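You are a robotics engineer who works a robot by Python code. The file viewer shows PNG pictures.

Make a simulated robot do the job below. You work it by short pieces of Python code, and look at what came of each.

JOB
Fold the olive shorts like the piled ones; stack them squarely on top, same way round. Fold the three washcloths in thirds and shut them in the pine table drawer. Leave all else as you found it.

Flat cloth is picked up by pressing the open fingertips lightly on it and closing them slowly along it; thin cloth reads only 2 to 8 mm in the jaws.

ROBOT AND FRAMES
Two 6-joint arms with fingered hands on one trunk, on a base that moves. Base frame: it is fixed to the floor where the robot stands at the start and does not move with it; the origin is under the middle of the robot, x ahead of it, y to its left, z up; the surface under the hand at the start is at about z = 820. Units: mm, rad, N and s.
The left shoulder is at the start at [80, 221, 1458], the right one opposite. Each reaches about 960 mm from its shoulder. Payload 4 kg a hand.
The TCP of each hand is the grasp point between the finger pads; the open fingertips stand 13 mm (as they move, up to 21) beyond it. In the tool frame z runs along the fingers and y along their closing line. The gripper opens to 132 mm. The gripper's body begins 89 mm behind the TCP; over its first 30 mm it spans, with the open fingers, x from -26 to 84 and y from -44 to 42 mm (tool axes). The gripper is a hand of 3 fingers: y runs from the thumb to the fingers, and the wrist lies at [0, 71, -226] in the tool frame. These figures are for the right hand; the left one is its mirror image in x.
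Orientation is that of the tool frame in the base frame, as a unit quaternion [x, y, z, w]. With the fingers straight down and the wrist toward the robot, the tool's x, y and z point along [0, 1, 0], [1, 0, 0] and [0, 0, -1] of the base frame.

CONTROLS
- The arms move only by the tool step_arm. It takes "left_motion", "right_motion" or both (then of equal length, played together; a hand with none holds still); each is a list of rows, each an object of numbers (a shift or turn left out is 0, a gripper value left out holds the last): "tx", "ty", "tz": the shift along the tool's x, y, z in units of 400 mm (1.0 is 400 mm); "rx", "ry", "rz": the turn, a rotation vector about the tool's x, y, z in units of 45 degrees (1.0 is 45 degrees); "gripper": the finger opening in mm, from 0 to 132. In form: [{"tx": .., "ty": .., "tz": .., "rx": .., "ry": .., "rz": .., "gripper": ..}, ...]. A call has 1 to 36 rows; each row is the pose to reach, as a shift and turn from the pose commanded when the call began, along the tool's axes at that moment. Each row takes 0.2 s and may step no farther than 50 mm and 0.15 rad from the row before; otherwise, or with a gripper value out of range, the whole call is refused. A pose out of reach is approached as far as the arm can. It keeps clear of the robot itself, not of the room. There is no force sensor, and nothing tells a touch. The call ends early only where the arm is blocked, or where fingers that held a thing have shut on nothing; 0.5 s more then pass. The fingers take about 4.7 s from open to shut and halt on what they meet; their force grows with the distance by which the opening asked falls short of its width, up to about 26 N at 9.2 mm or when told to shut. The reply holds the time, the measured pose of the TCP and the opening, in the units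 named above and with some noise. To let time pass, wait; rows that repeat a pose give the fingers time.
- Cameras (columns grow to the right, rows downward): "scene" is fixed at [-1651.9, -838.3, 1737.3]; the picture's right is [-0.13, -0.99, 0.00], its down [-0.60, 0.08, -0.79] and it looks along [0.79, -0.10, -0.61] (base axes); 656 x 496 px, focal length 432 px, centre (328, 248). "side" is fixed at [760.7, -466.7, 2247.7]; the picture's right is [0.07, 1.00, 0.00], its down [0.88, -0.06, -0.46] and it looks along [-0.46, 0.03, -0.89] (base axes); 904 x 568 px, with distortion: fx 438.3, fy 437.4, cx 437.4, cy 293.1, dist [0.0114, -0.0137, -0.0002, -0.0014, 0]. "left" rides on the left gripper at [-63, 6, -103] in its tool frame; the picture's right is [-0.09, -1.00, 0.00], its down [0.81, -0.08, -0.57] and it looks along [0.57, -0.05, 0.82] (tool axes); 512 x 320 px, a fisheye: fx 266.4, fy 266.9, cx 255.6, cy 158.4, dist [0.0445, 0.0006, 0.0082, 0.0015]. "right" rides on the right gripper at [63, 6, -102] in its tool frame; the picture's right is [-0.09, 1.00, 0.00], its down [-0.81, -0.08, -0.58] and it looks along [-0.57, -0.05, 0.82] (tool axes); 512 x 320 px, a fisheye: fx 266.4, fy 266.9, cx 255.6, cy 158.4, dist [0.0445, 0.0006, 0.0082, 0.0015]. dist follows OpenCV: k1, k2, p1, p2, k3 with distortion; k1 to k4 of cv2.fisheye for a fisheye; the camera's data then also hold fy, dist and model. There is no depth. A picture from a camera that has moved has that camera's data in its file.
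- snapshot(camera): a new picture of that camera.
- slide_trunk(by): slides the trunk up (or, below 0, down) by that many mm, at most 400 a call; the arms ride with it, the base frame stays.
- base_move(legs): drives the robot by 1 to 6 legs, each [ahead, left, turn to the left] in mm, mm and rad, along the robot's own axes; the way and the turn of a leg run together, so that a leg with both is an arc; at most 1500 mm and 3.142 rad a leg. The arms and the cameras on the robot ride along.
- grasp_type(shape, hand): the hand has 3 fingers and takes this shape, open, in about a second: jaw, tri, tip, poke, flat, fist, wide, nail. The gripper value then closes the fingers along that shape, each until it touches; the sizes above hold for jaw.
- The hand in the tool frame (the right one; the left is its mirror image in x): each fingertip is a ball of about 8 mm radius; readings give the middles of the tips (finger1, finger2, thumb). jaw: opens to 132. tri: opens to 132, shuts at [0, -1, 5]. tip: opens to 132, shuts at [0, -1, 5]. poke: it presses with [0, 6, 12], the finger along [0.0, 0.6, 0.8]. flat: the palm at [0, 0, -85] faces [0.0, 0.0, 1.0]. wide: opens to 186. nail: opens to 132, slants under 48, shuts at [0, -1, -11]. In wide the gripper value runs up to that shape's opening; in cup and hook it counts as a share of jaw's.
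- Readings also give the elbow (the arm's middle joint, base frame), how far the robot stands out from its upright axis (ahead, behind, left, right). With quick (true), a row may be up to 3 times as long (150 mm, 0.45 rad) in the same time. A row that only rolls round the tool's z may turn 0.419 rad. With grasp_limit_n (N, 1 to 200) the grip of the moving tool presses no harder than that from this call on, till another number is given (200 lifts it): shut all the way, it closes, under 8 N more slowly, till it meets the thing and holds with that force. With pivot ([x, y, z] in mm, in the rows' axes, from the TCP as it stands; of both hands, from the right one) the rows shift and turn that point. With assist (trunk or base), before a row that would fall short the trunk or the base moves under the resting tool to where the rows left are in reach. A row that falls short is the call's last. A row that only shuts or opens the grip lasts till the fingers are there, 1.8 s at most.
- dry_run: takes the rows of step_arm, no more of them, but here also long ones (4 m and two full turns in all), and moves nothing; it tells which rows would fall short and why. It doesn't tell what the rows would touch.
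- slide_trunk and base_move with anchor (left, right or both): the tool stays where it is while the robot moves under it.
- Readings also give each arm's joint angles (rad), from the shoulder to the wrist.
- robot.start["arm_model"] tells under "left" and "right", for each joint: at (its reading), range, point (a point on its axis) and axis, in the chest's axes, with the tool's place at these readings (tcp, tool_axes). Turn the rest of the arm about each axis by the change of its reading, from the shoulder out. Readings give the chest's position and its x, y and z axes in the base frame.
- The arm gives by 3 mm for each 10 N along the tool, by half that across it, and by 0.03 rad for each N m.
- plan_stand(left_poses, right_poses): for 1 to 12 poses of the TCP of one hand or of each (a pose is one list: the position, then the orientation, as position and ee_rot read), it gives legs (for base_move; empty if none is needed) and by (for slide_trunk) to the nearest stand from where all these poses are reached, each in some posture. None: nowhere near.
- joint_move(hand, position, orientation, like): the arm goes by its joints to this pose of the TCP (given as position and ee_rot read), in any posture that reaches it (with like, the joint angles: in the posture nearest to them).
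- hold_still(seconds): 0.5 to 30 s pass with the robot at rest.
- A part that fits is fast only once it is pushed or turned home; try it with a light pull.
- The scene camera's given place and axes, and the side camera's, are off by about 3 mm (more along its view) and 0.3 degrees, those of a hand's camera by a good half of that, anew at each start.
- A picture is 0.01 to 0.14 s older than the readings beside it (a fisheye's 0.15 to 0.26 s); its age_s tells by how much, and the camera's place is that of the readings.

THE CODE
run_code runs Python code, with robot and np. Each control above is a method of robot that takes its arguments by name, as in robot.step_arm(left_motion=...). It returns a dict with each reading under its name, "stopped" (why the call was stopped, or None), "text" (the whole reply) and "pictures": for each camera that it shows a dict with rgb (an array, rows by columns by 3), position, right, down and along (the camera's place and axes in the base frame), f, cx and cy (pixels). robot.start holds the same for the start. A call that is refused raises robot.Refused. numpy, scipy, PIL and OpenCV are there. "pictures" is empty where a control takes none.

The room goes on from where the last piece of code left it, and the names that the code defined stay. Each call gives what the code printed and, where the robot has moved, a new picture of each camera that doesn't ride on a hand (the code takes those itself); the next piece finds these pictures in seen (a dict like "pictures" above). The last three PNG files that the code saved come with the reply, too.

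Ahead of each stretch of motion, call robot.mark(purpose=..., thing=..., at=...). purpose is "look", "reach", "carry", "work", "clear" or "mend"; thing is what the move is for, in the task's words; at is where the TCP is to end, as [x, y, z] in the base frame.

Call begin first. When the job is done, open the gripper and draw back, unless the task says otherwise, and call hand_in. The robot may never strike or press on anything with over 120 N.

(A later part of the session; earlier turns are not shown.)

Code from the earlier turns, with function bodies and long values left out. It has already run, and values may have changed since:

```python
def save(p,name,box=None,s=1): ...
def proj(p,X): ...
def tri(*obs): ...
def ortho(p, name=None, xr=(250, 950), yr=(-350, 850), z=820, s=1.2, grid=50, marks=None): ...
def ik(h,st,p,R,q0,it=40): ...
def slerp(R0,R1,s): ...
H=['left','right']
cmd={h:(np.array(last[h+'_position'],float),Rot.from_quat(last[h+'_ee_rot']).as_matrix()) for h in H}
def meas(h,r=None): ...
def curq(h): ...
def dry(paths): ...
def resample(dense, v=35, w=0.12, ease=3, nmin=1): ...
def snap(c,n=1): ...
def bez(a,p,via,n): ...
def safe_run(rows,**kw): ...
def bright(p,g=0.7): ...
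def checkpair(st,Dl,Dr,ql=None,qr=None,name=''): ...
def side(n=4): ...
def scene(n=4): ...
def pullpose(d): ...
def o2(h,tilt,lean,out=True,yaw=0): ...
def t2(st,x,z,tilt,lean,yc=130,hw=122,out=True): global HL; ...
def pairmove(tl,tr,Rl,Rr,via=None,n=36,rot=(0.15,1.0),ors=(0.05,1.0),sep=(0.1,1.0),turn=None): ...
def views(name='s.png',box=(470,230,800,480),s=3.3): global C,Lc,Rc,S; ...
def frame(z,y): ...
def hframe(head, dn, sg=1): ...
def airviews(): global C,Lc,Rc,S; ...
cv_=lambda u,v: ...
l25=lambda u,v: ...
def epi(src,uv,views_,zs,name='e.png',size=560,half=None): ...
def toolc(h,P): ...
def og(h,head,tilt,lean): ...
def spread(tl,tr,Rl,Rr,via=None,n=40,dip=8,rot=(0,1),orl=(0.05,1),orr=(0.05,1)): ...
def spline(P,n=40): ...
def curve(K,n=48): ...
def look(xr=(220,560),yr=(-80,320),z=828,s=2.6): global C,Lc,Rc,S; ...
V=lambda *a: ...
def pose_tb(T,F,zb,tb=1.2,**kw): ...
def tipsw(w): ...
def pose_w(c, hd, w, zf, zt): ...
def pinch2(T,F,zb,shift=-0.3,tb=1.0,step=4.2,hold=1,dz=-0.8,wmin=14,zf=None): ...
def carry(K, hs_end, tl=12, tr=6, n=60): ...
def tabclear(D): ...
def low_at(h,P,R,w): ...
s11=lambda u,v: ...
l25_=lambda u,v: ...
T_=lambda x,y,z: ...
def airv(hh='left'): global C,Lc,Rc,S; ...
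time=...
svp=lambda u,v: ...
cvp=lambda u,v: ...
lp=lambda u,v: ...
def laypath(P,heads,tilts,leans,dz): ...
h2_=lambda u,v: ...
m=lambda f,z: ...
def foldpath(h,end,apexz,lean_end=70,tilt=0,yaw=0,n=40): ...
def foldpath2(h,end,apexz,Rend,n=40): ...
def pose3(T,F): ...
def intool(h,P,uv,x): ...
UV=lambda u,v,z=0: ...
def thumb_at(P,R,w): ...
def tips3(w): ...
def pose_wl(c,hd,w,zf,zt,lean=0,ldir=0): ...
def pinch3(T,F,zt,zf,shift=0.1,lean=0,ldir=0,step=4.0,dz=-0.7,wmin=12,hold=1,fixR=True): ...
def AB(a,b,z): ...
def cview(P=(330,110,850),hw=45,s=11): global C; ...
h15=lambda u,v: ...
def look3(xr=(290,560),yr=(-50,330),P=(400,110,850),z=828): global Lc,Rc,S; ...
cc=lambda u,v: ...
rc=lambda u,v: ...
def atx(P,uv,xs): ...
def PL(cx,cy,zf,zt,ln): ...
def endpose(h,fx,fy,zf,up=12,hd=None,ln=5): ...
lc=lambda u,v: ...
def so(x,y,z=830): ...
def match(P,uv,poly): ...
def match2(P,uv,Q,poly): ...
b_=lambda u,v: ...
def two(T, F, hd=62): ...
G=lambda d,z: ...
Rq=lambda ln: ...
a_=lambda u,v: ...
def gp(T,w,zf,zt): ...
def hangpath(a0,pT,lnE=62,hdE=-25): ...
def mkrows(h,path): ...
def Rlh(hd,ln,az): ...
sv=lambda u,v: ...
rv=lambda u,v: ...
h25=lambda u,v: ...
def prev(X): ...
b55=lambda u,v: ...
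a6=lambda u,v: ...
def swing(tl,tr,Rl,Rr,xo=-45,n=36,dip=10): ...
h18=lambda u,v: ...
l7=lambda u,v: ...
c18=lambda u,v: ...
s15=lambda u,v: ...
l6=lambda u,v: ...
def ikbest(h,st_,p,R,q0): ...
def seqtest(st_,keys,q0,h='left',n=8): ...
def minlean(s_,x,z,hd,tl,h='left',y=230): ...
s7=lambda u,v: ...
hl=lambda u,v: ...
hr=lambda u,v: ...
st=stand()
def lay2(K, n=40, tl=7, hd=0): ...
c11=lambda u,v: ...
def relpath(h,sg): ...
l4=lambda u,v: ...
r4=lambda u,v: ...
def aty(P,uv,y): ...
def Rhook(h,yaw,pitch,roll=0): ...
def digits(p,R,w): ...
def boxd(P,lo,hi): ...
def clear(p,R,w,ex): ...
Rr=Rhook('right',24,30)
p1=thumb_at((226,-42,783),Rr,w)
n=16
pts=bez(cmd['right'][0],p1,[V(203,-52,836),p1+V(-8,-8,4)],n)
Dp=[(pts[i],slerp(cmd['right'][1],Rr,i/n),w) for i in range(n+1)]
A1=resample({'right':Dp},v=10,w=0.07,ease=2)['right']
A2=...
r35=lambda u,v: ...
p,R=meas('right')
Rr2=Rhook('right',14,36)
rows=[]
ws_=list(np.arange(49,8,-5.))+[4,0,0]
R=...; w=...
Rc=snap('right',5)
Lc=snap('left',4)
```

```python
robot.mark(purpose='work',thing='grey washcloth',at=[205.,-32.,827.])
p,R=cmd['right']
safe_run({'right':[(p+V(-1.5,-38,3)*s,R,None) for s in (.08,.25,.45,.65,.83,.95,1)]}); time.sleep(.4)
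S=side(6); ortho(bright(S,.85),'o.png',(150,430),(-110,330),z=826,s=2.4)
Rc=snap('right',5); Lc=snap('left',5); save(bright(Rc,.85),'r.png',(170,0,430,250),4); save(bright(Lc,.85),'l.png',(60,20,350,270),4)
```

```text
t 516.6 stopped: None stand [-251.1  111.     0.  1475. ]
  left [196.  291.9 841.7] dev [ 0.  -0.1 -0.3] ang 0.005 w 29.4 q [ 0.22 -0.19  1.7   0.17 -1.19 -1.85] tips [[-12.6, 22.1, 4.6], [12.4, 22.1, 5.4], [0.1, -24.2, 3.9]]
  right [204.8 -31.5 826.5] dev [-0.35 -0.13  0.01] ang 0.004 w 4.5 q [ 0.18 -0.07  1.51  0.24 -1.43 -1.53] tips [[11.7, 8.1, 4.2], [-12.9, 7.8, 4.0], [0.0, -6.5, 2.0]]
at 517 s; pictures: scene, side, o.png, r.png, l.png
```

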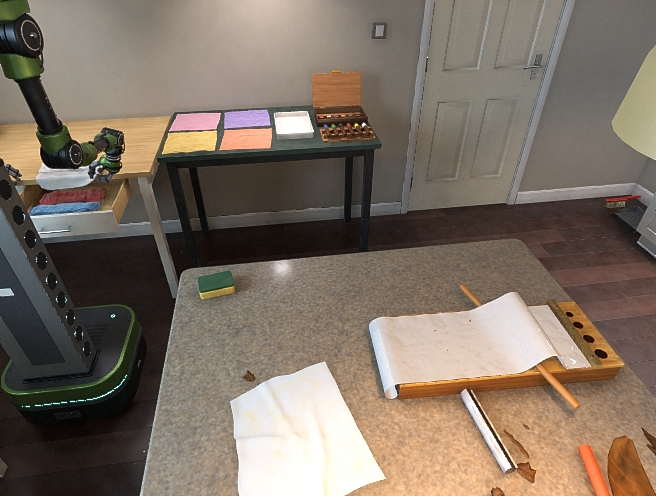

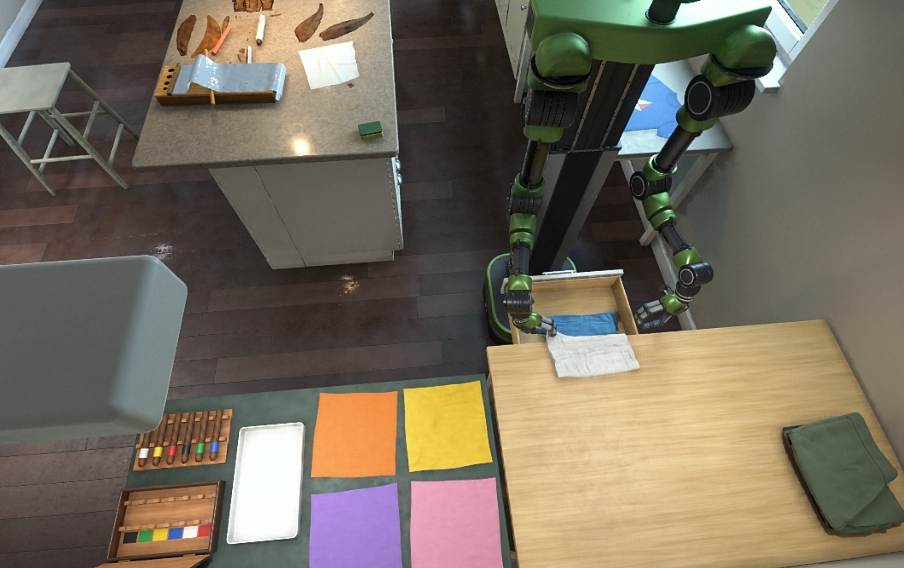

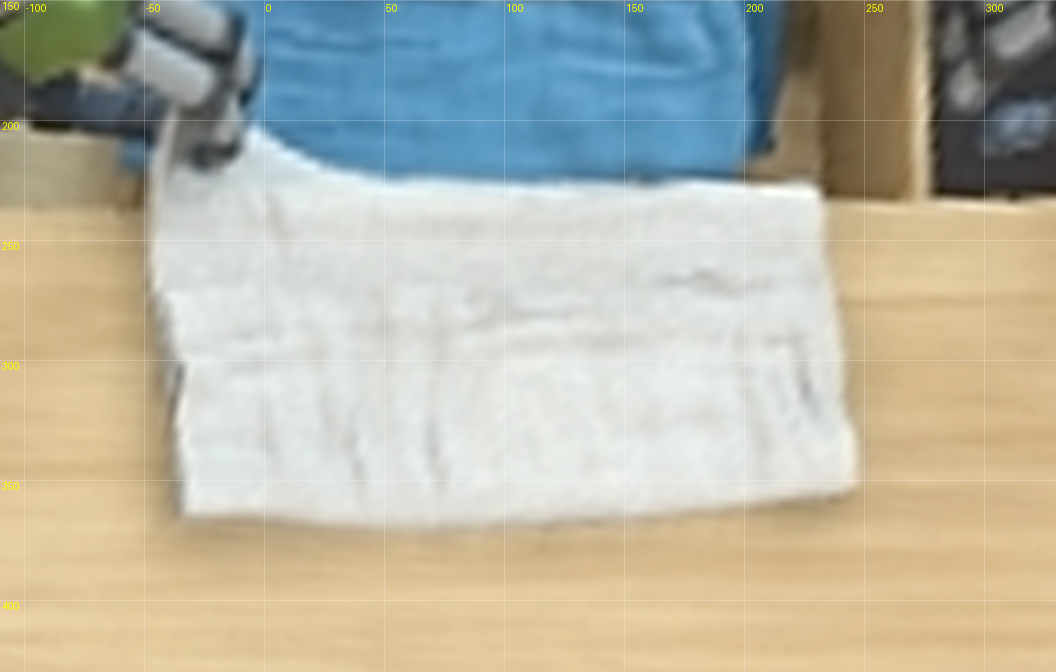

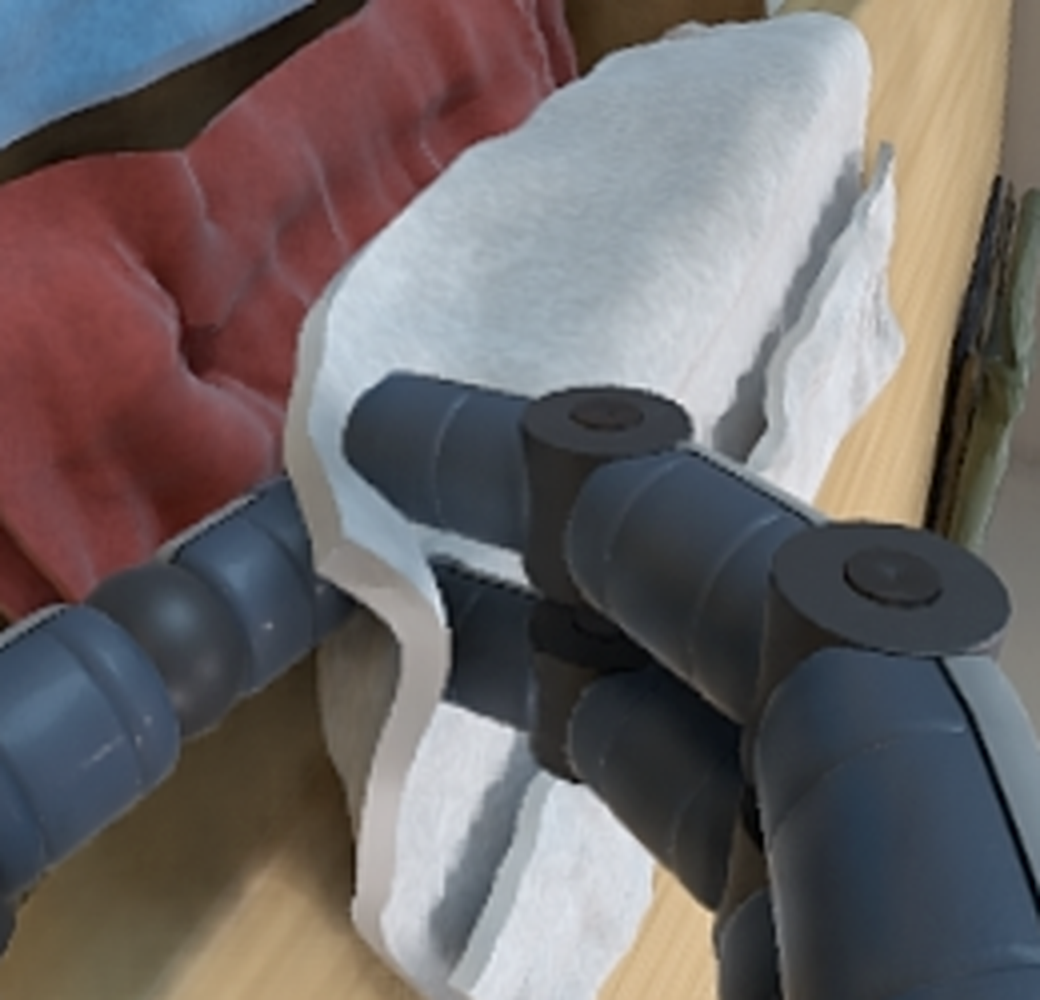

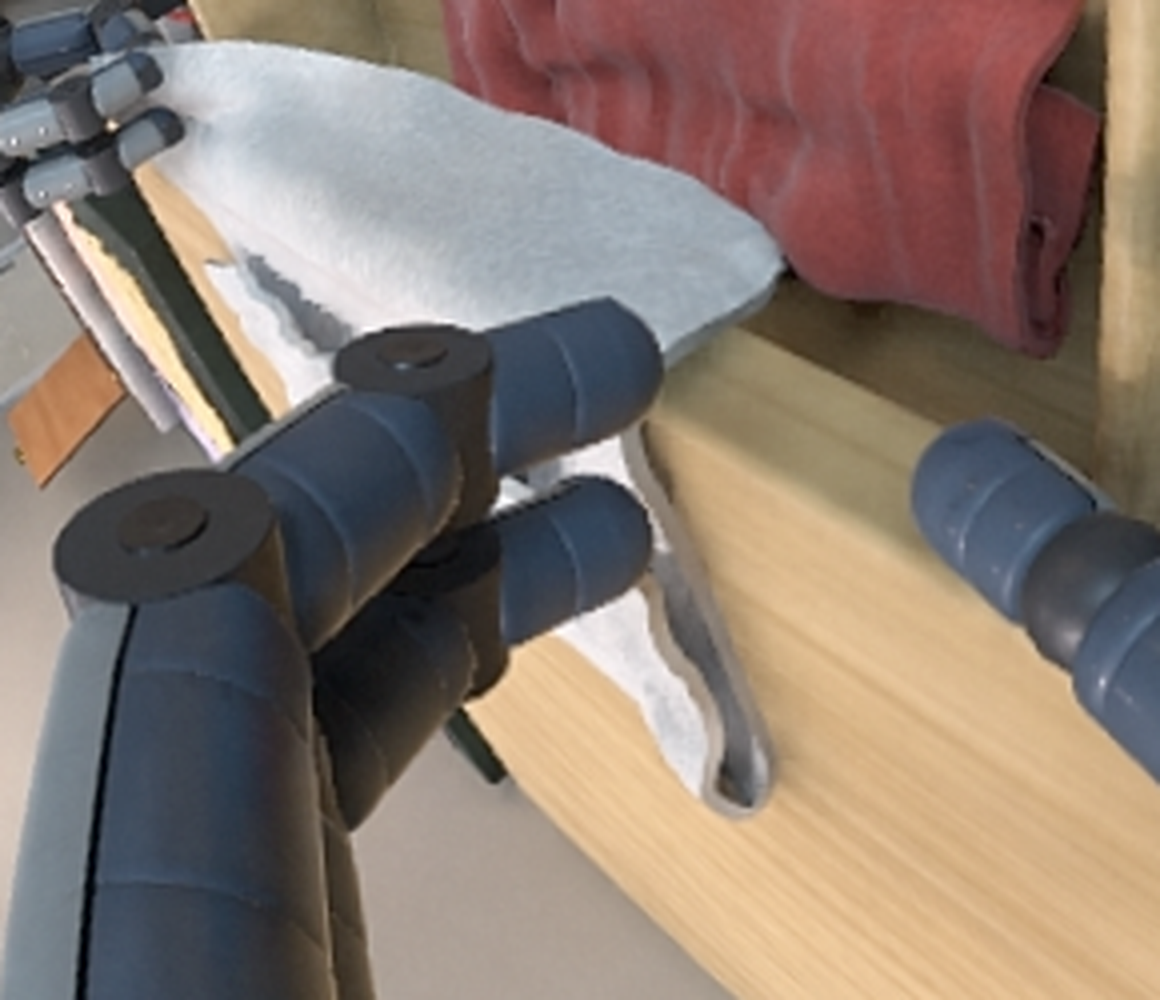

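```python
l4=lambda u,v:(60+u/4-.38,20+v/4-.38); r4=lambda u,v:(170+u/4-.38,v/4-.38)
for a in ((668,32),(685,26),(700,25)): print(tri((Lc,l4(783,263)),(Rc,r4(*a))))
for y in (216,222,228): print(y,[aty(Lc,l4(*uv),y).round().tolist() for uv in ((783,263),(770,290),(745,310),(700,338),(665,362),(635,435),(680,540))])
print('flapL',tri((Lc,l4(610,487)),(Rc,r4(885,145))))
Lc=snap('left',8); save(bright(Lc,.9),'l.png',(200,50,300,140),9)
```

```text
(array([228.64, 219.5 , 774.05]), [2.9846355749943183, 2.9846355749943156])
(array([226.71, 222.86, 777.63]), [1.7814404504656884, 1.7814404504656194])
(array([225.85, 225.19, 780.58]), [0.26908400634317636, 0.26908400634295415])
216 [[234.0, 216.0, 773.0], [238.0, 216.0, 778.0], [238.0, 216.0, 785.0], [237.0, 216.0, 798.0], [237.0, 216.0, 807.0], [248.0, 216.0, 819.0], [281.0, 216.0, 817.0]]
222 [[229.0, 222.0, 778.0], [233.0, 222.0, 783.0], [233.0, 222.0, 790.0], [232.0, 222.0, 802.0], [232.0, 222.0, 811.0], [242.0, 222.0, 822.0], [274.0, 222.0, 820.0]]
228 [[224.0, 228.0, 783.0], [227.0, 228.0, 787.0], [228.0, 228.0, 794.0], [227.0, 228.0, 806.0], [227.0, 228.0, 814.0], [236.0, 228.0, 825.0], [267.0, 228.0, 823.0]]
flapL (array([254.19, 218.74, 833.74]), [5.276706308284725, 5.276706308284582])
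at 517 s; pictures: l.png
```

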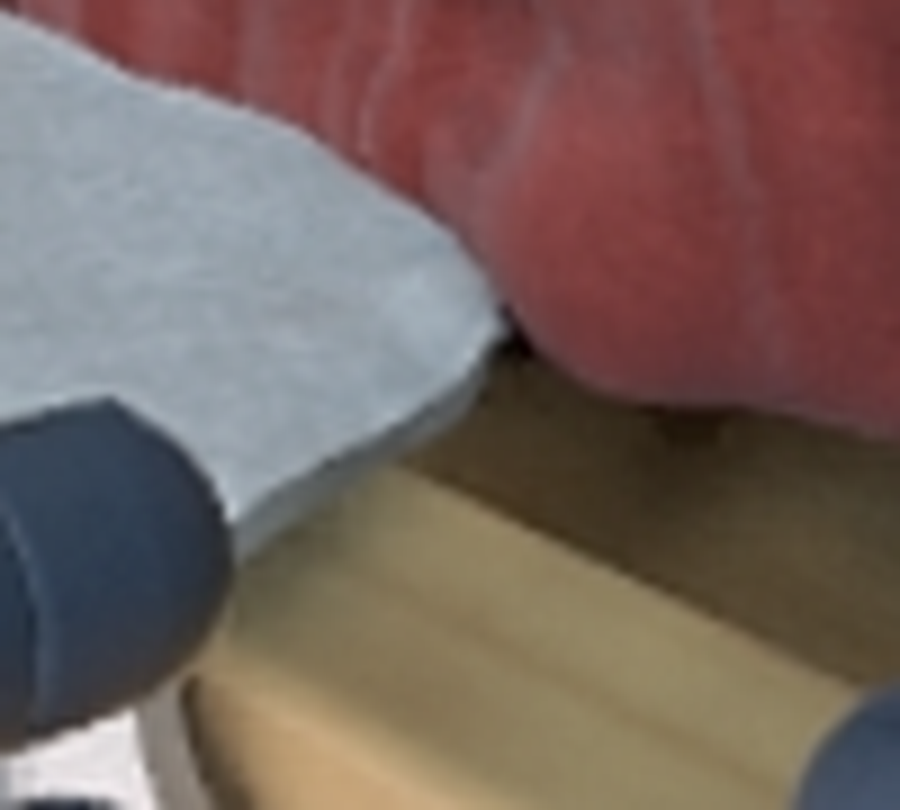

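```python
w=66.
def clear(p,R,w,ex):
    B={'slab':(V(ex,-256,795),V(950,960,820)),'sideL':(V(-30,293,690),V(400,308,780)),'sideR':(V(-30,-140,690),V(400,-125,780))}
    d=digits(p,R,w); return {k:[float(round(min(boxd(P,*b)-r for P,r in dd),1)) for dd in d] for k,b in B.items()}
KH=[((214,248,786),58,34),((226,244,783),58,32),((238,237,782),54,31),((247,226,781),46,30),((250,214,781),38,29),((246,208,781),32,29),((237,207,782),27,30),((228,207,785),24,30),((221,207,791),22,31),((214,207,799),20,32)]
HL=[]
for T,yw,pt in KH:
    R=Rhook('left',yw,pt); p=thumb_at(T,R,w); HL.append((p,R,w)); t=tips3(w)@R.T+p
    print(T,t[0].round(),t[1].round(),clear(p,R,w,232),ik('left',st,p,R,curq('left'))[0].round(2))
n=20; pts=bez(cmd['left'][0],HL[0][0],[V(200,280,848),HL[0][0]+V(-10,6,8)],n)
Dp=[(pts[i],slerp(cmd['left'][1],HL[0][1],i/n),w) for i in range(n+1)]
A1=resample({'left':Dp},v=12,w=0.09,ease=2)['left']; print(len(A1))
for i,(p,R,g) in enumerate(A1): print(clear(p,R,min(66,30+5.5*(i+1)),232))
ql,qr,ok=checkpair(st,A1+HL,[(cmd['right'][0],cmd['right'][1],None)]*len(A1+HL))
```

```text
(214, 248, 786) [260. 233. 854.] [248. 213. 854.] {'slab': [25.5, 25.5, 11.9], 'sideL': [86.7, 100.7, 3.8], 'sideR': [357.5, 337.5, 364.8]} [-0.06 -0.25  1.66  0.14 -1.17 -0.54]
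(226, 244, 783) [270. 230. 852.] [258. 210. 852.] {'slab': [24.1, 24.1, 5.2], 'sideL': [87.4, 101.8, 4.4], 'sideR': [354.5, 334.6, 360.8]} [-0.06 -0.24  1.62  0.17 -1.12 -0.55]
(238, 237, 782) [280. 221. 852.] [266. 202. 852.] {'slab': [23.8, 23.8, 3.9], 'sideL': [93.6, 108.1, 7.1], 'sideR': [345.3, 326.3, 353.8]} [-0.05 -0.2   1.58  0.2  -1.11 -0.65]
(247, 226, 781) [286. 205. 852.] [269. 188. 852.] {'slab': [23.6, 23.6, 3.7], 'sideL': [105.2, 115.7, 11.2], 'sideR': [329.7, 312.9, 342.8]} [-0.02 -0.15  1.52  0.26 -1.13 -0.83]
(250, 214, 781) [285. 189. 853.] [266. 174. 853.] {'slab': [24.3, 24.3, 3.5], 'sideL': [112.2, 115.6, 16.3], 'sideR': [314.0, 299.7, 330.8]} [-0.01 -0.1   1.47  0.31 -1.16 -1.  ]
(246, 208, 781) [278. 179. 853.] [258. 167. 853.] {'slab': [24.3, 24.3, 3.6], 'sideL': [112.8, 116.0, 17.6], 'sideR': [304.8, 292.4, 324.8]} [-0.   -0.08  1.45  0.33 -1.19 -1.11]
(237, 207, 782) [267. 175. 853.] [246. 164. 853.] {'slab': [24.6, 24.6, 3.5], 'sideL': [115.1, 117.8, 17.7], 'sideR': [300.2, 289.6, 323.8]} [ 0.   -0.07  1.45  0.33 -1.24 -1.19]
(228, 207, 785) [256. 173. 856.] [234. 163. 856.] {'slab': [27.6, 27.6, 2.6], 'sideL': [117.8, 120.1, 17.2], 'sideR': [299.5, 290.0, 323.8]} [ 0.01 -0.08  1.47  0.34 -1.27 -1.25]
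(221, 207, 791) [248. 171. 861.] [226. 162. 861.] {'slab': [32.8, 33.3, 3.5], 'sideL': [125.0, 127.1, 18.6], 'sideR': [298.8, 290.1, 324.0]} [ 0.01 -0.09  1.5   0.32 -1.31 -1.27]
(214, 207, 799) [241. 169. 868.] [218. 161. 868.] {'slab': [40.1, 42.0, 9.8], 'sideL': [134.2, 136.0, 22.7], 'sideR': [298.8, 290.9, 324.3]} [ 0.   -0.1   1.54  0.3  -1.35 -1.28]
13
{'slab': [41.4, 52.3, 21.0], 'sideL': [76.1, 68.8, 34.5], 'sideR': [394.3, 391.7, 425.5]}
{'slab': [42.0, 51.4, 20.4], 'sideL': [80.2, 74.3, 32.4], 'sideR': [390.1, 385.6, 422.9]}
{'slab': [42.1, 49.8, 19.8], 'sideL': [84.0, 79.7, 29.5], 'sideR': [385.5, 379.1, 419.5]}
{'slab': [41.7, 47.6, 19.1], 'sideL': [87.5, 85.0, 25.9], 'sideR': [380.6, 372.3, 415.2]}
{'slab': [41.2, 44.9, 18.3], 'sideL': [90.7, 90.2, 21.6], 'sideR': [375.4, 365.3, 410.3]}
{'slab': [40.8, 42.3, 17.6], 'sideL': [93.7, 95.3, 17.5], 'sideR': [370.4, 358.7, 404.9]}
{'slab': [39.8, 39.1, 16.8], 'sideL': [95.0, 98.7, 13.7], 'sideR': [366.2, 352.9, 398.5]}
{'slab': [37.4, 35.4, 15.6], 'sideL': [94.6, 100.4, 10.8], 'sideR': [363.0, 348.2, 391.4]}
{'slab': [34.8, 32.3, 14.2], 'sideL': [93.7, 101.5, 7.9], 'sideR': [360.2, 344.1, 384.4]}
{'slab': [32.1, 30.0, 13.0], 'sideL': [92.3, 102.2, 4.8], 'sideR': [358.2, 340.8, 377.9]}
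{'slab': [29.4, 28.1, 12.3], 'sideL': [90.5, 102.1, 2.0], 'sideR': [357.1, 338.6, 372.0]}
{'slab': [26.7, 26.3, 12.0], 'sideL': [88.1, 101.4, 1.9], 'sideR': [357.0, 337.6, 367.0]}
{'slab': [25.5, 25.5, 11.9], 'sideL': [86.7, 100.7, 3.8], 'sideR': [357.5, 337.5, 364.8]}
 errL 0.001 errR 0.000 marL [1.64 0.89 0.84 2.53 0.66 1.19] marR [1.69 1.07 1.04 2.62 0.57 1.47] dist 222
at 517 s; pictures: none, as the robot has not moved
```

```python
w=61.
KH[0]=((212,241,788),60,35); KH[1]=((226,242,783),60,32)
HL=[(thumb_at(T,Rhook('left',yw,pt),w),Rhook('left',yw,pt),w) for T,yw,pt in KH]
pts=bez(cmd['left'][0],HL[0][0],[V(198,268,848),HL[0][0]+V(-10,-2,10)],n)
Dp=[(pts[i],slerp(cmd['left'][1],HL[0][1],min(1,i/n*1.15)),w) for i in range(n+1)]
A1=resample({'left':Dp},v=12,w=0.11,ease=2)['left']
dense=[]
for a,b in zip(HL[:-1],HL[1:]): dense+=[(a[0]+(b[0]-a[0])*s,slerp(a[1],b[1],s),w) for s in (0,.5)]
A2=resample({'left':dense+[HL[-1]]},v=10,w=0.1,ease=2)['left']
print(len(A1),len(A2),[min(min(clear(p,R,min(w,30+5.5*(i+1)),232)[k]) for i,(p,R,g) in enumerate(A1+A2)) for k in ('slab','sideL')])
robot.mark(purpose='reach',thing='grey washcloth',at=list(map(float,HL[-1][0])))
safe_run({'left':A1+A2}); time.sleep(.4)
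Rc=snap('right',5); Lc=snap('left',5); save(bright(Rc,.85),'r.png',(230,0,470,130),5); save(bright(Lc,.85),'l.png',(80,20,400,270),3.5)
```

```text
12 12 [2.2, 7.2]
t 522.3 stopped: None stand [-251.1  111.     0.  1475. ]
  left [220.2 190.3 833.7] dev [ 0.29 -0.47 -0.49] ang 0.006 w 59.9 q [ 0.   -0.09  1.52  0.3  -1.33 -1.28] tips [[-12.1, 37.4, 4.8], [11.9, 36.8, 5.0], [-0.3, -39.2, 3.8]]
  right [204.9 -31.7 826.5] dev [-0.25 -0.33  0.01] ang 0.005 w 4.5 q [ 0.18 -0.07  1.51  0.24 -1.43 -1.53] tips [[11.7, 8.1, 4.2], [-12.9, 7.8, 4.0], [0.0, -6.5, 2.0]]
at 522 s; pictures: scene, side, r.png, l.png
```

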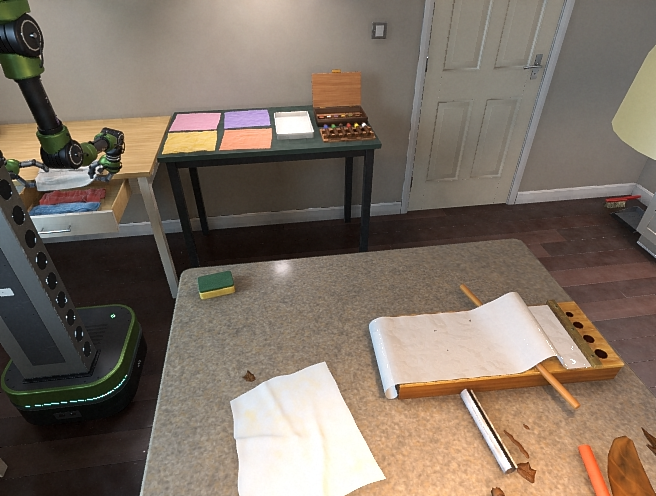

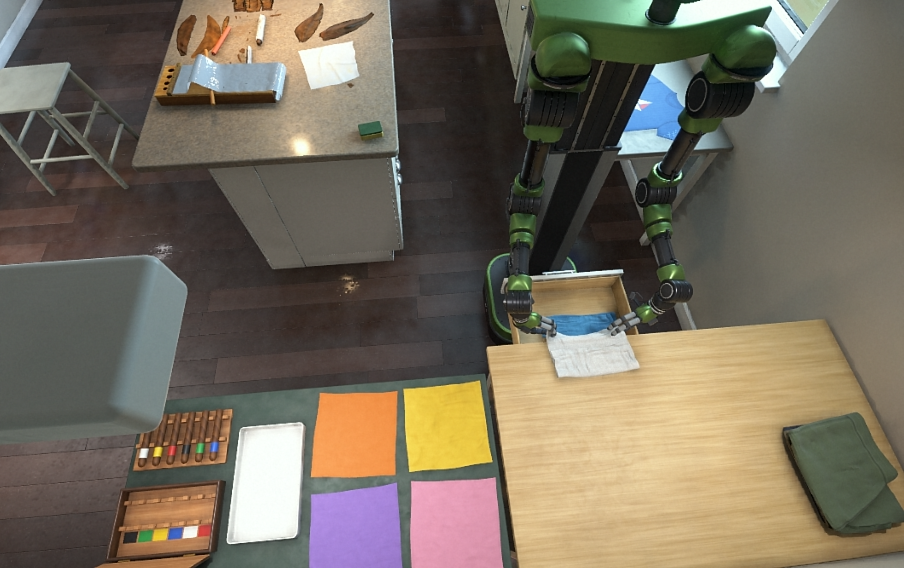

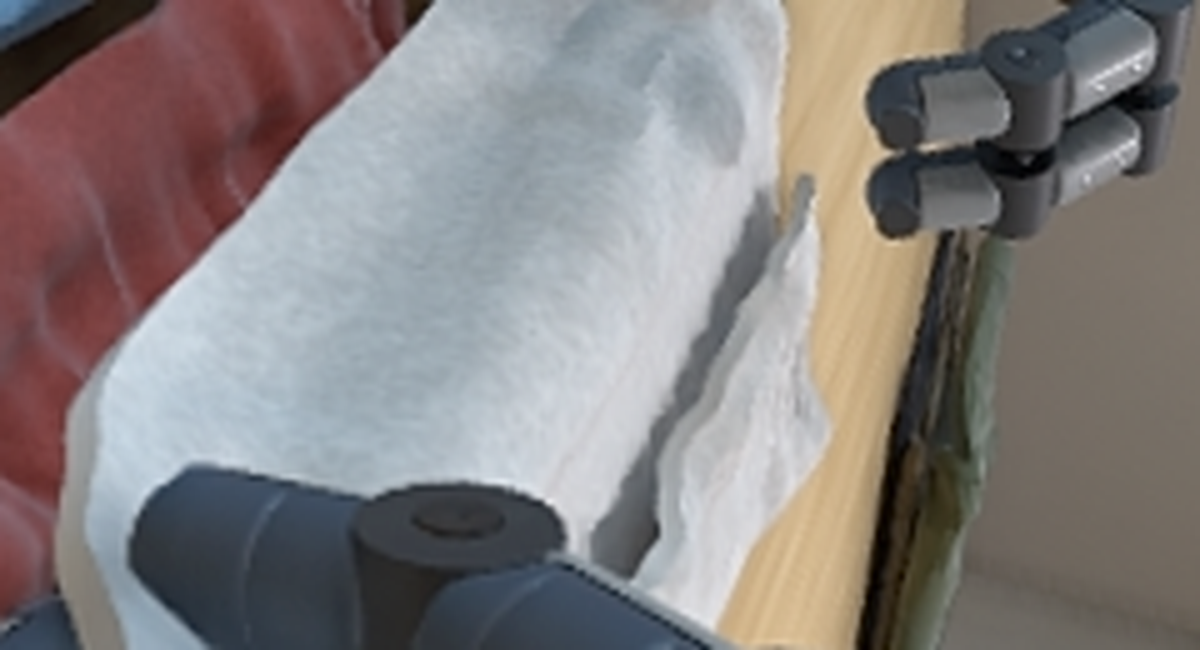

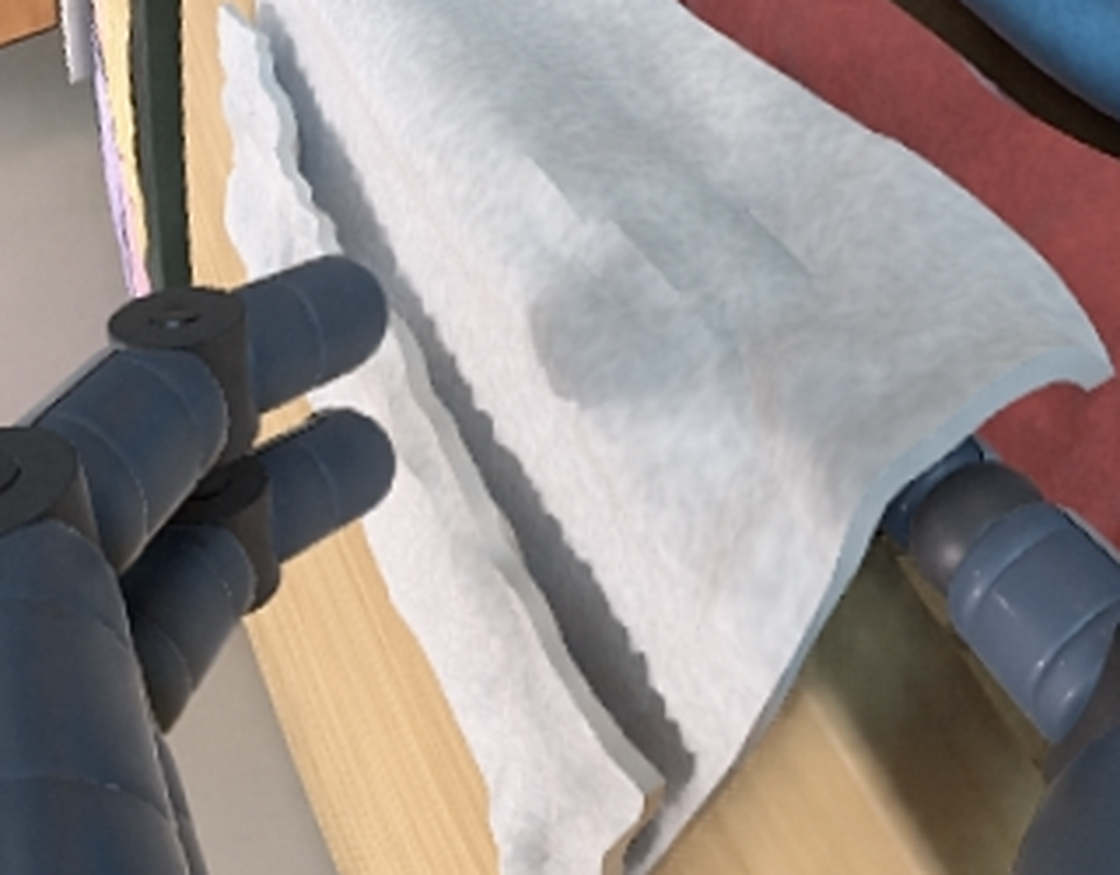

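```python
l35=lambda u,v:(80+u/3.5-.36,20+v/3.5-.36)
p,R=meas('left'); print('thumb',p+R@V(-.3,-39.2,3.8))
for y in (210,214,218,222,226): print(y,[aty(Lc,l35(*uv),y).round().tolist() for uv in ((1100,382),(1060,362),(980,405),(880,495),(820,630),(760,740))])
S=side(8); q=proj(S,[V(210,210,815)])[0]; sb=(int(q[0])-25,int(q[1])-20); save(bright(S,.85),'s.png',(sb[0],sb[1],sb[0]+55,sb[1]+45),16)
C=scene(8); q=proj(C,[V(200,210,805)])[0]; cb=(int(q[0])-20,int(q[1])-15); save(bright(C,.8),'c.png',(cb[0],cb[1],cb[0]+45,cb[1]+30),20)
for y in (210,218,226):
    X=aty(Lc,l35(1100,382),y); print(y,((proj(S,[X])[0]-sb+.47)*16).round(),((proj(C,[X])[0]-cb+.47)*20).round())
```

```text
thumb [213.98 206.64 798.41]
210 [[212.0, 210.0, 751.0], [201.0, 210.0, 776.0], [206.0, 210.0, 791.0], [224.0, 210.0, 799.0], [282.0, 210.0, 776.0], [379.0, 210.0, 743.0]]
214 [[203.0, 214.0, 766.0], [194.0, 214.0, 788.0], [198.0, 214.0, 802.0], [214.0, 214.0, 809.0], [266.0, 214.0, 789.0], [353.0, 214.0, 759.0]]
218 [[195.0, 218.0, 782.0], [186.0, 218.0, 801.0], [191.0, 218.0, 812.0], [205.0, 218.0, 819.0], [250.0, 218.0, 801.0], [326.0, 218.0, 775.0]]
222 [[186.0, 222.0, 797.0], [179.0, 222.0, 813.0], [183.0, 222.0, 823.0], [195.0, 222.0, 829.0], [234.0, 222.0, 814.0], [300.0, 222.0, 791.0]]
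226 [[178.0, 226.0, 812.0], [172.0, 226.0, 826.0], [175.0, 226.0, 834.0], [185.0, 226.0, 839.0], [218.0, 226.0, 826.0], [273.0, 226.0, 807.0]]
210 [316. 446.] [535. 508.]
218 [378. 324.] [414. 429.]
226 [443. 199.] [288. 348.]
at 522 s; pictures: s.png, c.png
```

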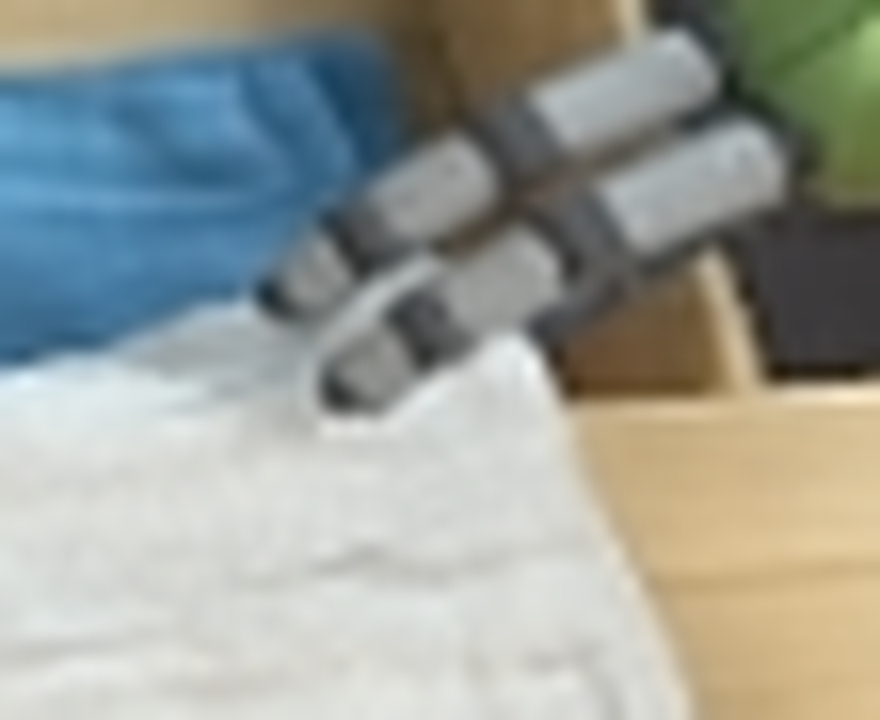

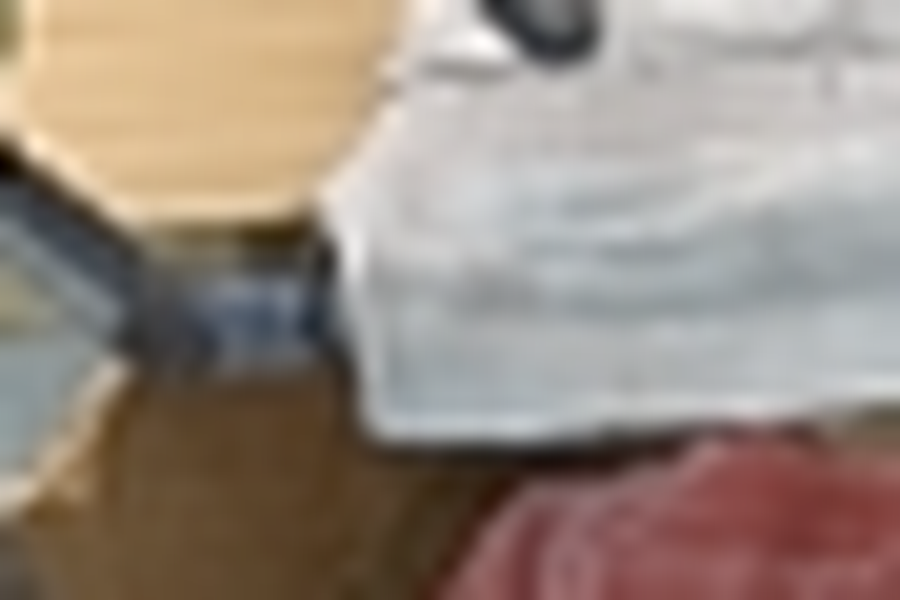

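```python
Rl0=cmd['left'][1]; Rl2=Rhook('left',16,34,32); rows=[]; ws_=list(np.arange(56,8,-5.))+[4,0,0]
TK=curve([(214,207,799),(205,204,795),(197,203,795),(190,203,800),(185,203,807)],10)
for i,w in enumerate(ws_):
    s=min(1,(i+1)/7); R=slerp(Rl0,Rl2,s); T=TK[min(i+1,10)]
    rows.append((thumb_at(T,R,max(w+3.5,8)),R,float(w)))
print([min(min(clear(p,R,max(g,8),232)[k]) for p,R,g in rows) for k in ('slab','sideL')],'cam',rows[-1][0]+Rl2@V(-63,6,-103))
safe_run({'left':rows}); time.sleep(.4)
Lc=snap('left',5); save(bright(Lc,.85),'l.png',(80,20,400,270),3.5)
S=side(6); ortho(bright(S,.85),'o.png',(130,410),(-110,330),z=826,s=2.4)
```

```text
[13.3, 23.4] cam [ 97.81 277.68 850.28]
t 525.5 stopped: None stand [-251.1  111.     0.  1475. ]
  left [180.  195.6 815.3] dev [-0.12 -0.39 -0.85] ang 0.003 w 5.9 q [-0.01 -0.24  1.59  0.28 -0.93 -1.79] tips [[-11.5, 7.3, 3.4], [12.5, 6.4, 2.8], [0.5, -4.7, 1.3]]
  right [204.8 -31.7 826.5] dev [-0.35 -0.33  0.01] ang 0.005 w 4.5 q [ 0.18 -0.07  1.51  0.24 -1.43 -1.53] tips [[11.7, 8.1, 4.2], [-12.9, 7.8, 4.0], [0.0, -6.5, 2.0]]
at 526 s; pictures: scene, side, l.png, o.png
```

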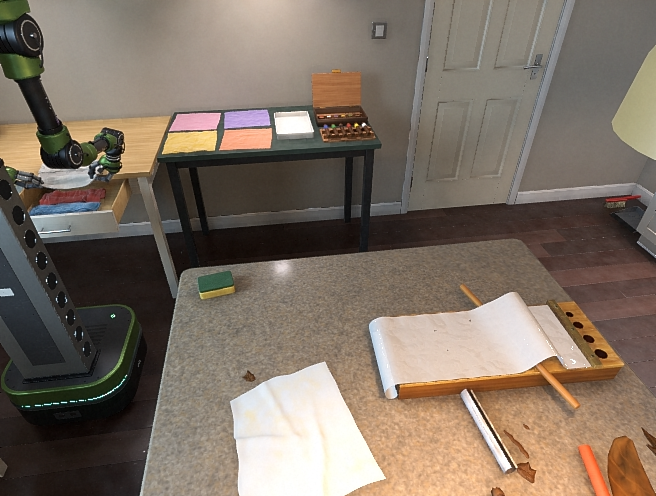

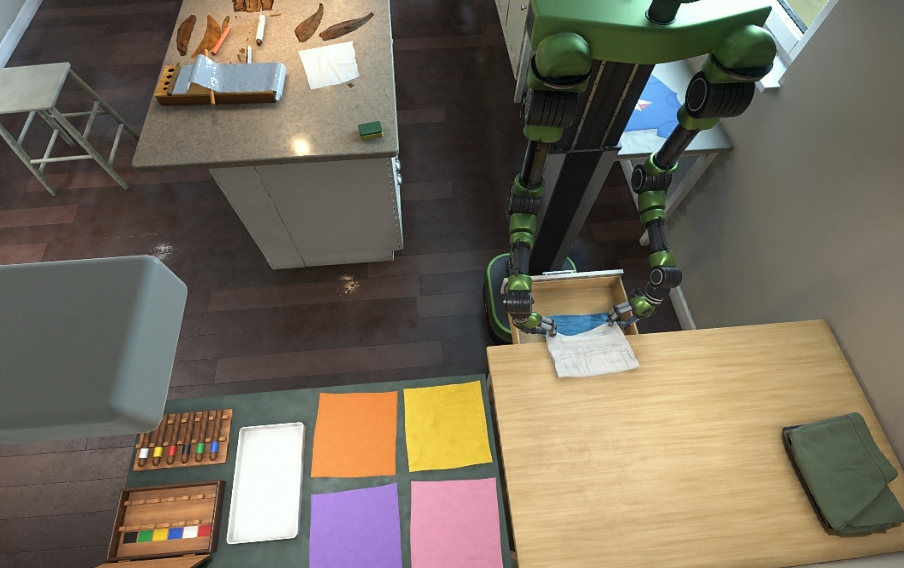

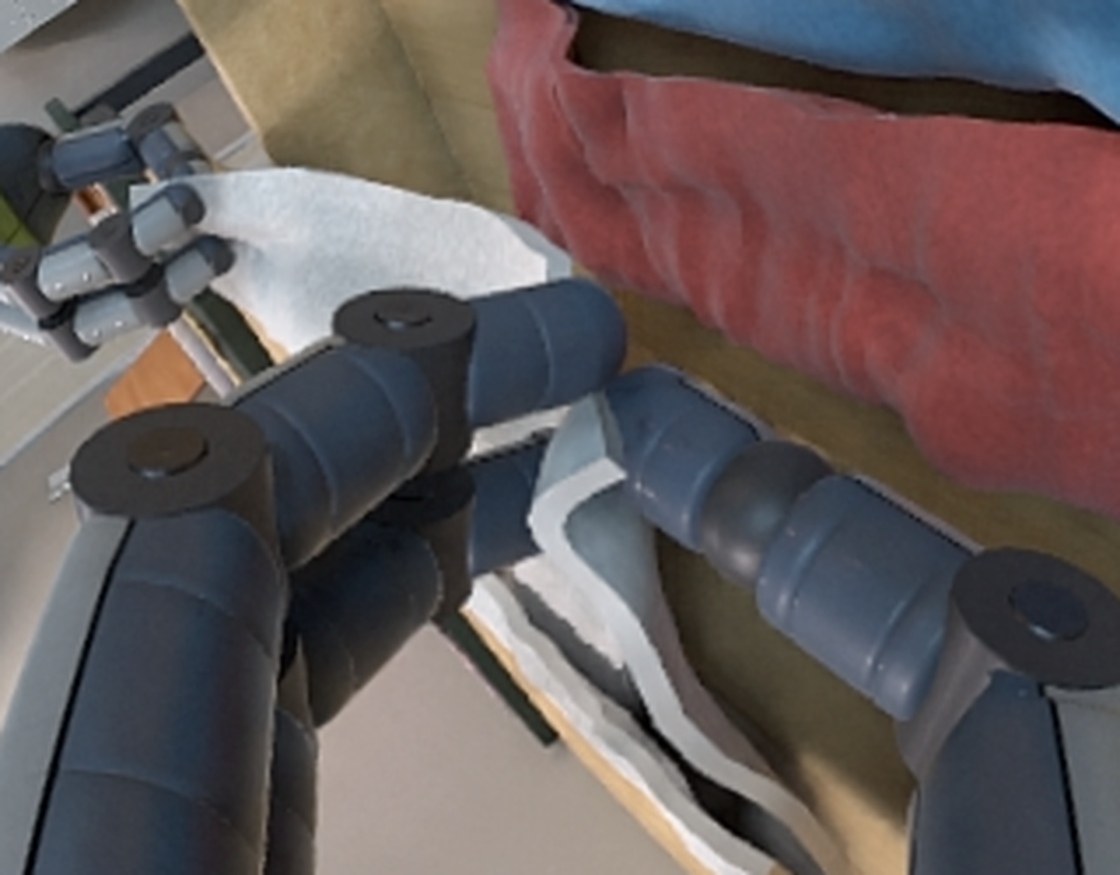

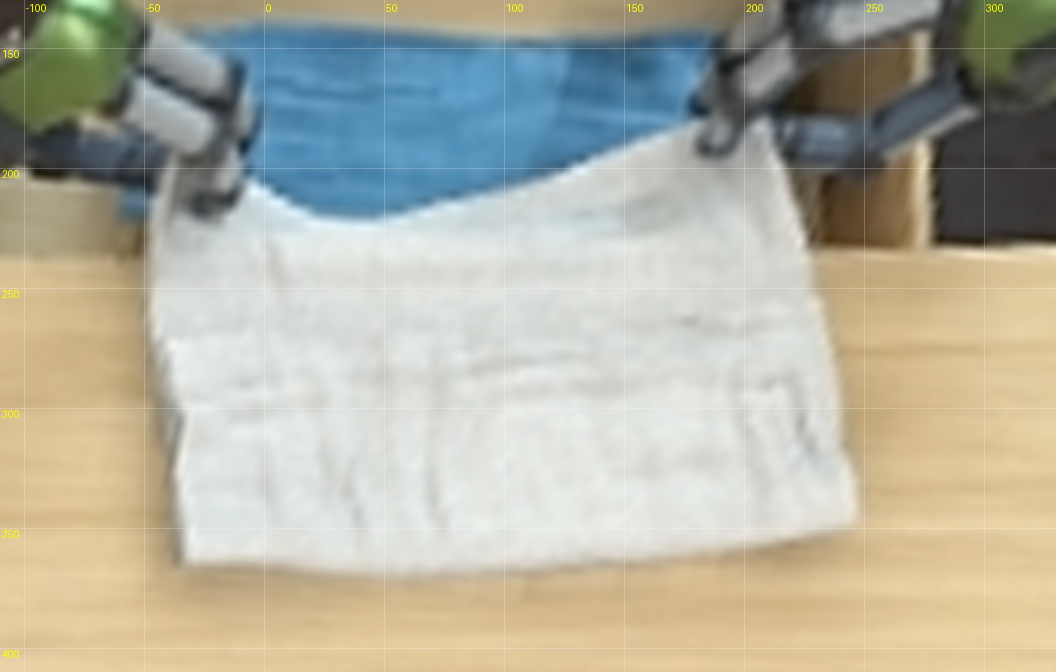

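```python
def fold2(endL,endR,zt=886,n=48,leans=(16,30,24,12),tilts=(46,42,42,44)):
    D={}
    for h,e in (('left',endL),('right',endR)):
        p0,R0=cmd[h]; e=V(*e); xm=(p0[0]+e[0])/2; rx=(e[0]-p0[0])/2
        K=[p0]
        for f,fx,fz in ((.25,.17,.70),(.5,.5,1.),(.75,.81,.80)):
            zb=p0[2]+(e[2]-p0[2])*(f>.5); K.append(V(p0[0]+2*rx*fx,p0[1]+(e[1]-p0[1])*f,zb+(zt+(4 if h=='left' else 0)-zb)*fz))
        K.append(e); Pp=curve(K,n)
        Rk=[R0]+[og(h,hd,t,l) for hd,t,l in zip((-45,0,45,90),tilts,leans)]
        D[h]=[(Pp[i],slerp(Rk[min(3,int(i/n*4))],Rk[min(3,int(i/n*4))+1],i/n*4-min(3,int(i/n*4))),None) for i in range(n+1)]
    return D
D=fold2((328,223,855),(336,-17,854))
ql,qr,ok=checkpair(st,D['left'],D['right']); print(ql,qr,ok)
for i in range(0,49,6): print(D['left'][i][0].round(),D['right'][i][0].round(),np.linalg.norm(D['left'][i][0]-D['right'][i][0]).round(),[min(clear(*D[h][i][:2],6,232)['slab']) for h in H],[(D[h][i][0]+D[h][i][1]@V(63*s,6,-103)).round() for h,s in (('left',-1),('right',1))])
rows=resample(D,v=13,w=0.12,ease=3); print(len(rows['left']),dry(rows)[:300])
```

```text
errL 0.001 errR 0.001 marL [1.66 0.9  0.65 1.47 0.04 1.2 ] marR [1.63 1.07 0.56 1.48 0.01 1.47] dist 229
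[ 0.2   0.43  0.69  1.4  -1.69  0.89] [ 0.24  0.48  0.59  1.38 -1.71  0.85] True
[180. 196. 816.] [205. -31. 826.] 229.0 [35.4, 10.7] [array([ 98., 278., 850.]), array([125., -94., 892.])]
[190. 199. 844.] [214. -30. 849.] 230.0 [34.5, 21.4] [array([106., 259., 908.]), array([138., -80., 928.])]
[205. 203. 868.] [227. -28. 868.] 232.0 [42.7, 33.2] [array([137., 243., 959.]), array([159., -68., 960.])]
[228. 206. 883.] [247. -26. 880.] 233.0 [48.8, 44.8] [array([165., 236., 982.]), array([184., -56., 979.])]
[254. 209. 890.] [271. -24. 886.] 234.0 [55.7, 51.7] [array([200., 232., 996.]), array([216., -46., 992.])]
[279. 213. 890.] [293. -22. 886.] 236.0 [53.1, 49.0] [array([ 254.,  239., 1005.]), array([ 267.,  -49., 1001.])]
[300. 216. 883.] [311. -21. 880.] 237.0 [42.5, 39.1] [array([302., 255., 997.]), array([314., -60., 994.])]
[315. 220. 871.] [325. -19. 868.] 239.0 [28.7, 26.4] [array([346., 275., 974.]), array([355., -74., 971.])]
[328. 223. 855.] [336. -17. 854.] 240.0 [14.7, 13.7] [array([375., 299., 936.]), array([383., -93., 935.])]
31 every row is in reach
left fingertips at the last pose, as now bent (base frame): [[341.0, 226.0, 850.0], [318.0, 226.0, 845.0], [327.0, 219.0, 857.0]]
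right fingertips at the last pose, as now bent (base frame): [[350.0, -21.0, 848.0], [326.0, -21.0, 843.0], [336.0, -12.0, 856.0]]
at 526 s; pictures: scene, side
```

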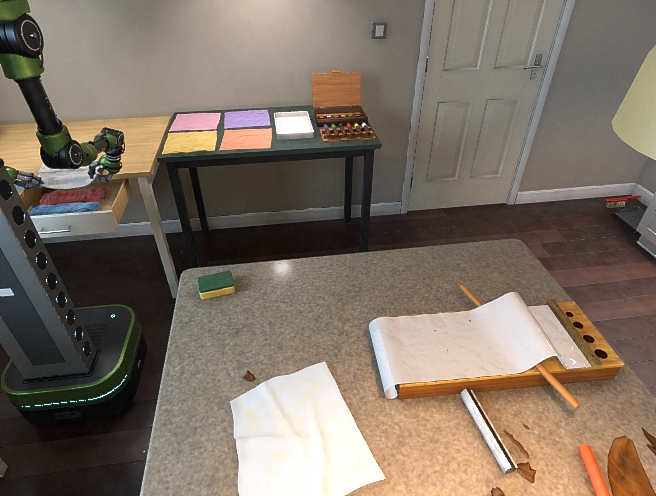

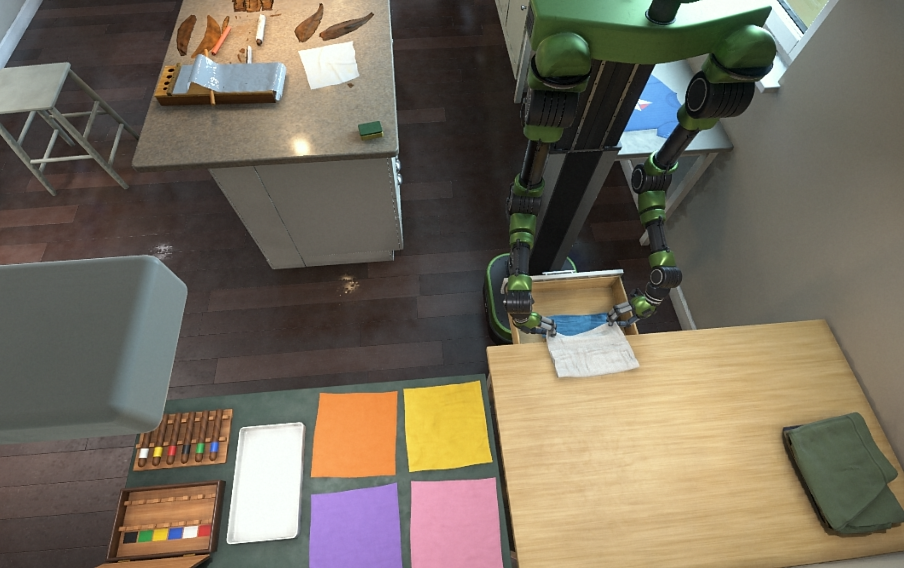

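```python
D=fold2((328,223,856),(335,-17,855),leans=(18,33,26,9))
ql,qr,ok=checkpair(st,D['left'],D['right'])
robot.mark(purpose='work',thing='grey washcloth',at=[328.,223.,856.])
if ok:
    safe_run(resample(D,v=14,w=0.135,ease=3)); time.sleep(.5)
    look3((190,420),(-110,330),P=(300,100,840),z=835)
```

```text
errL 0.001 errR 0.001 marL [1.67 0.9  0.63 1.47 0.06 1.2 ] marR [1.63 1.07 0.53 1.49 0.03 1.47] dist 229
t 531.8 stopped: None stand [-251.1  111.     0.  1475. ]
  left [328.4 223.1 855.3] dev [ 0.4  0.1 -0.7] ang 0.005 w 4.8 q [ 0.19  0.47  0.62  1.4  -1.68  0.91] tips [[-12.2, 6.5, 3.4], [11.9, 5.8, 2.6], [0.7, -3.9, 1.3]]
  right [335.6 -17.7 854.6] dev [ 0.6 -0.7 -0.4] ang 0.004 w 3.9 q [ 0.24  0.53  0.53  1.37 -1.71  0.87] tips [[12.7, 6.3, 3.7], [-12.9, 7.8, 4.0], [0.3, -5.8, 0.9]]
at 532 s; pictures: scene, side, o.png, l.png, c.png
```

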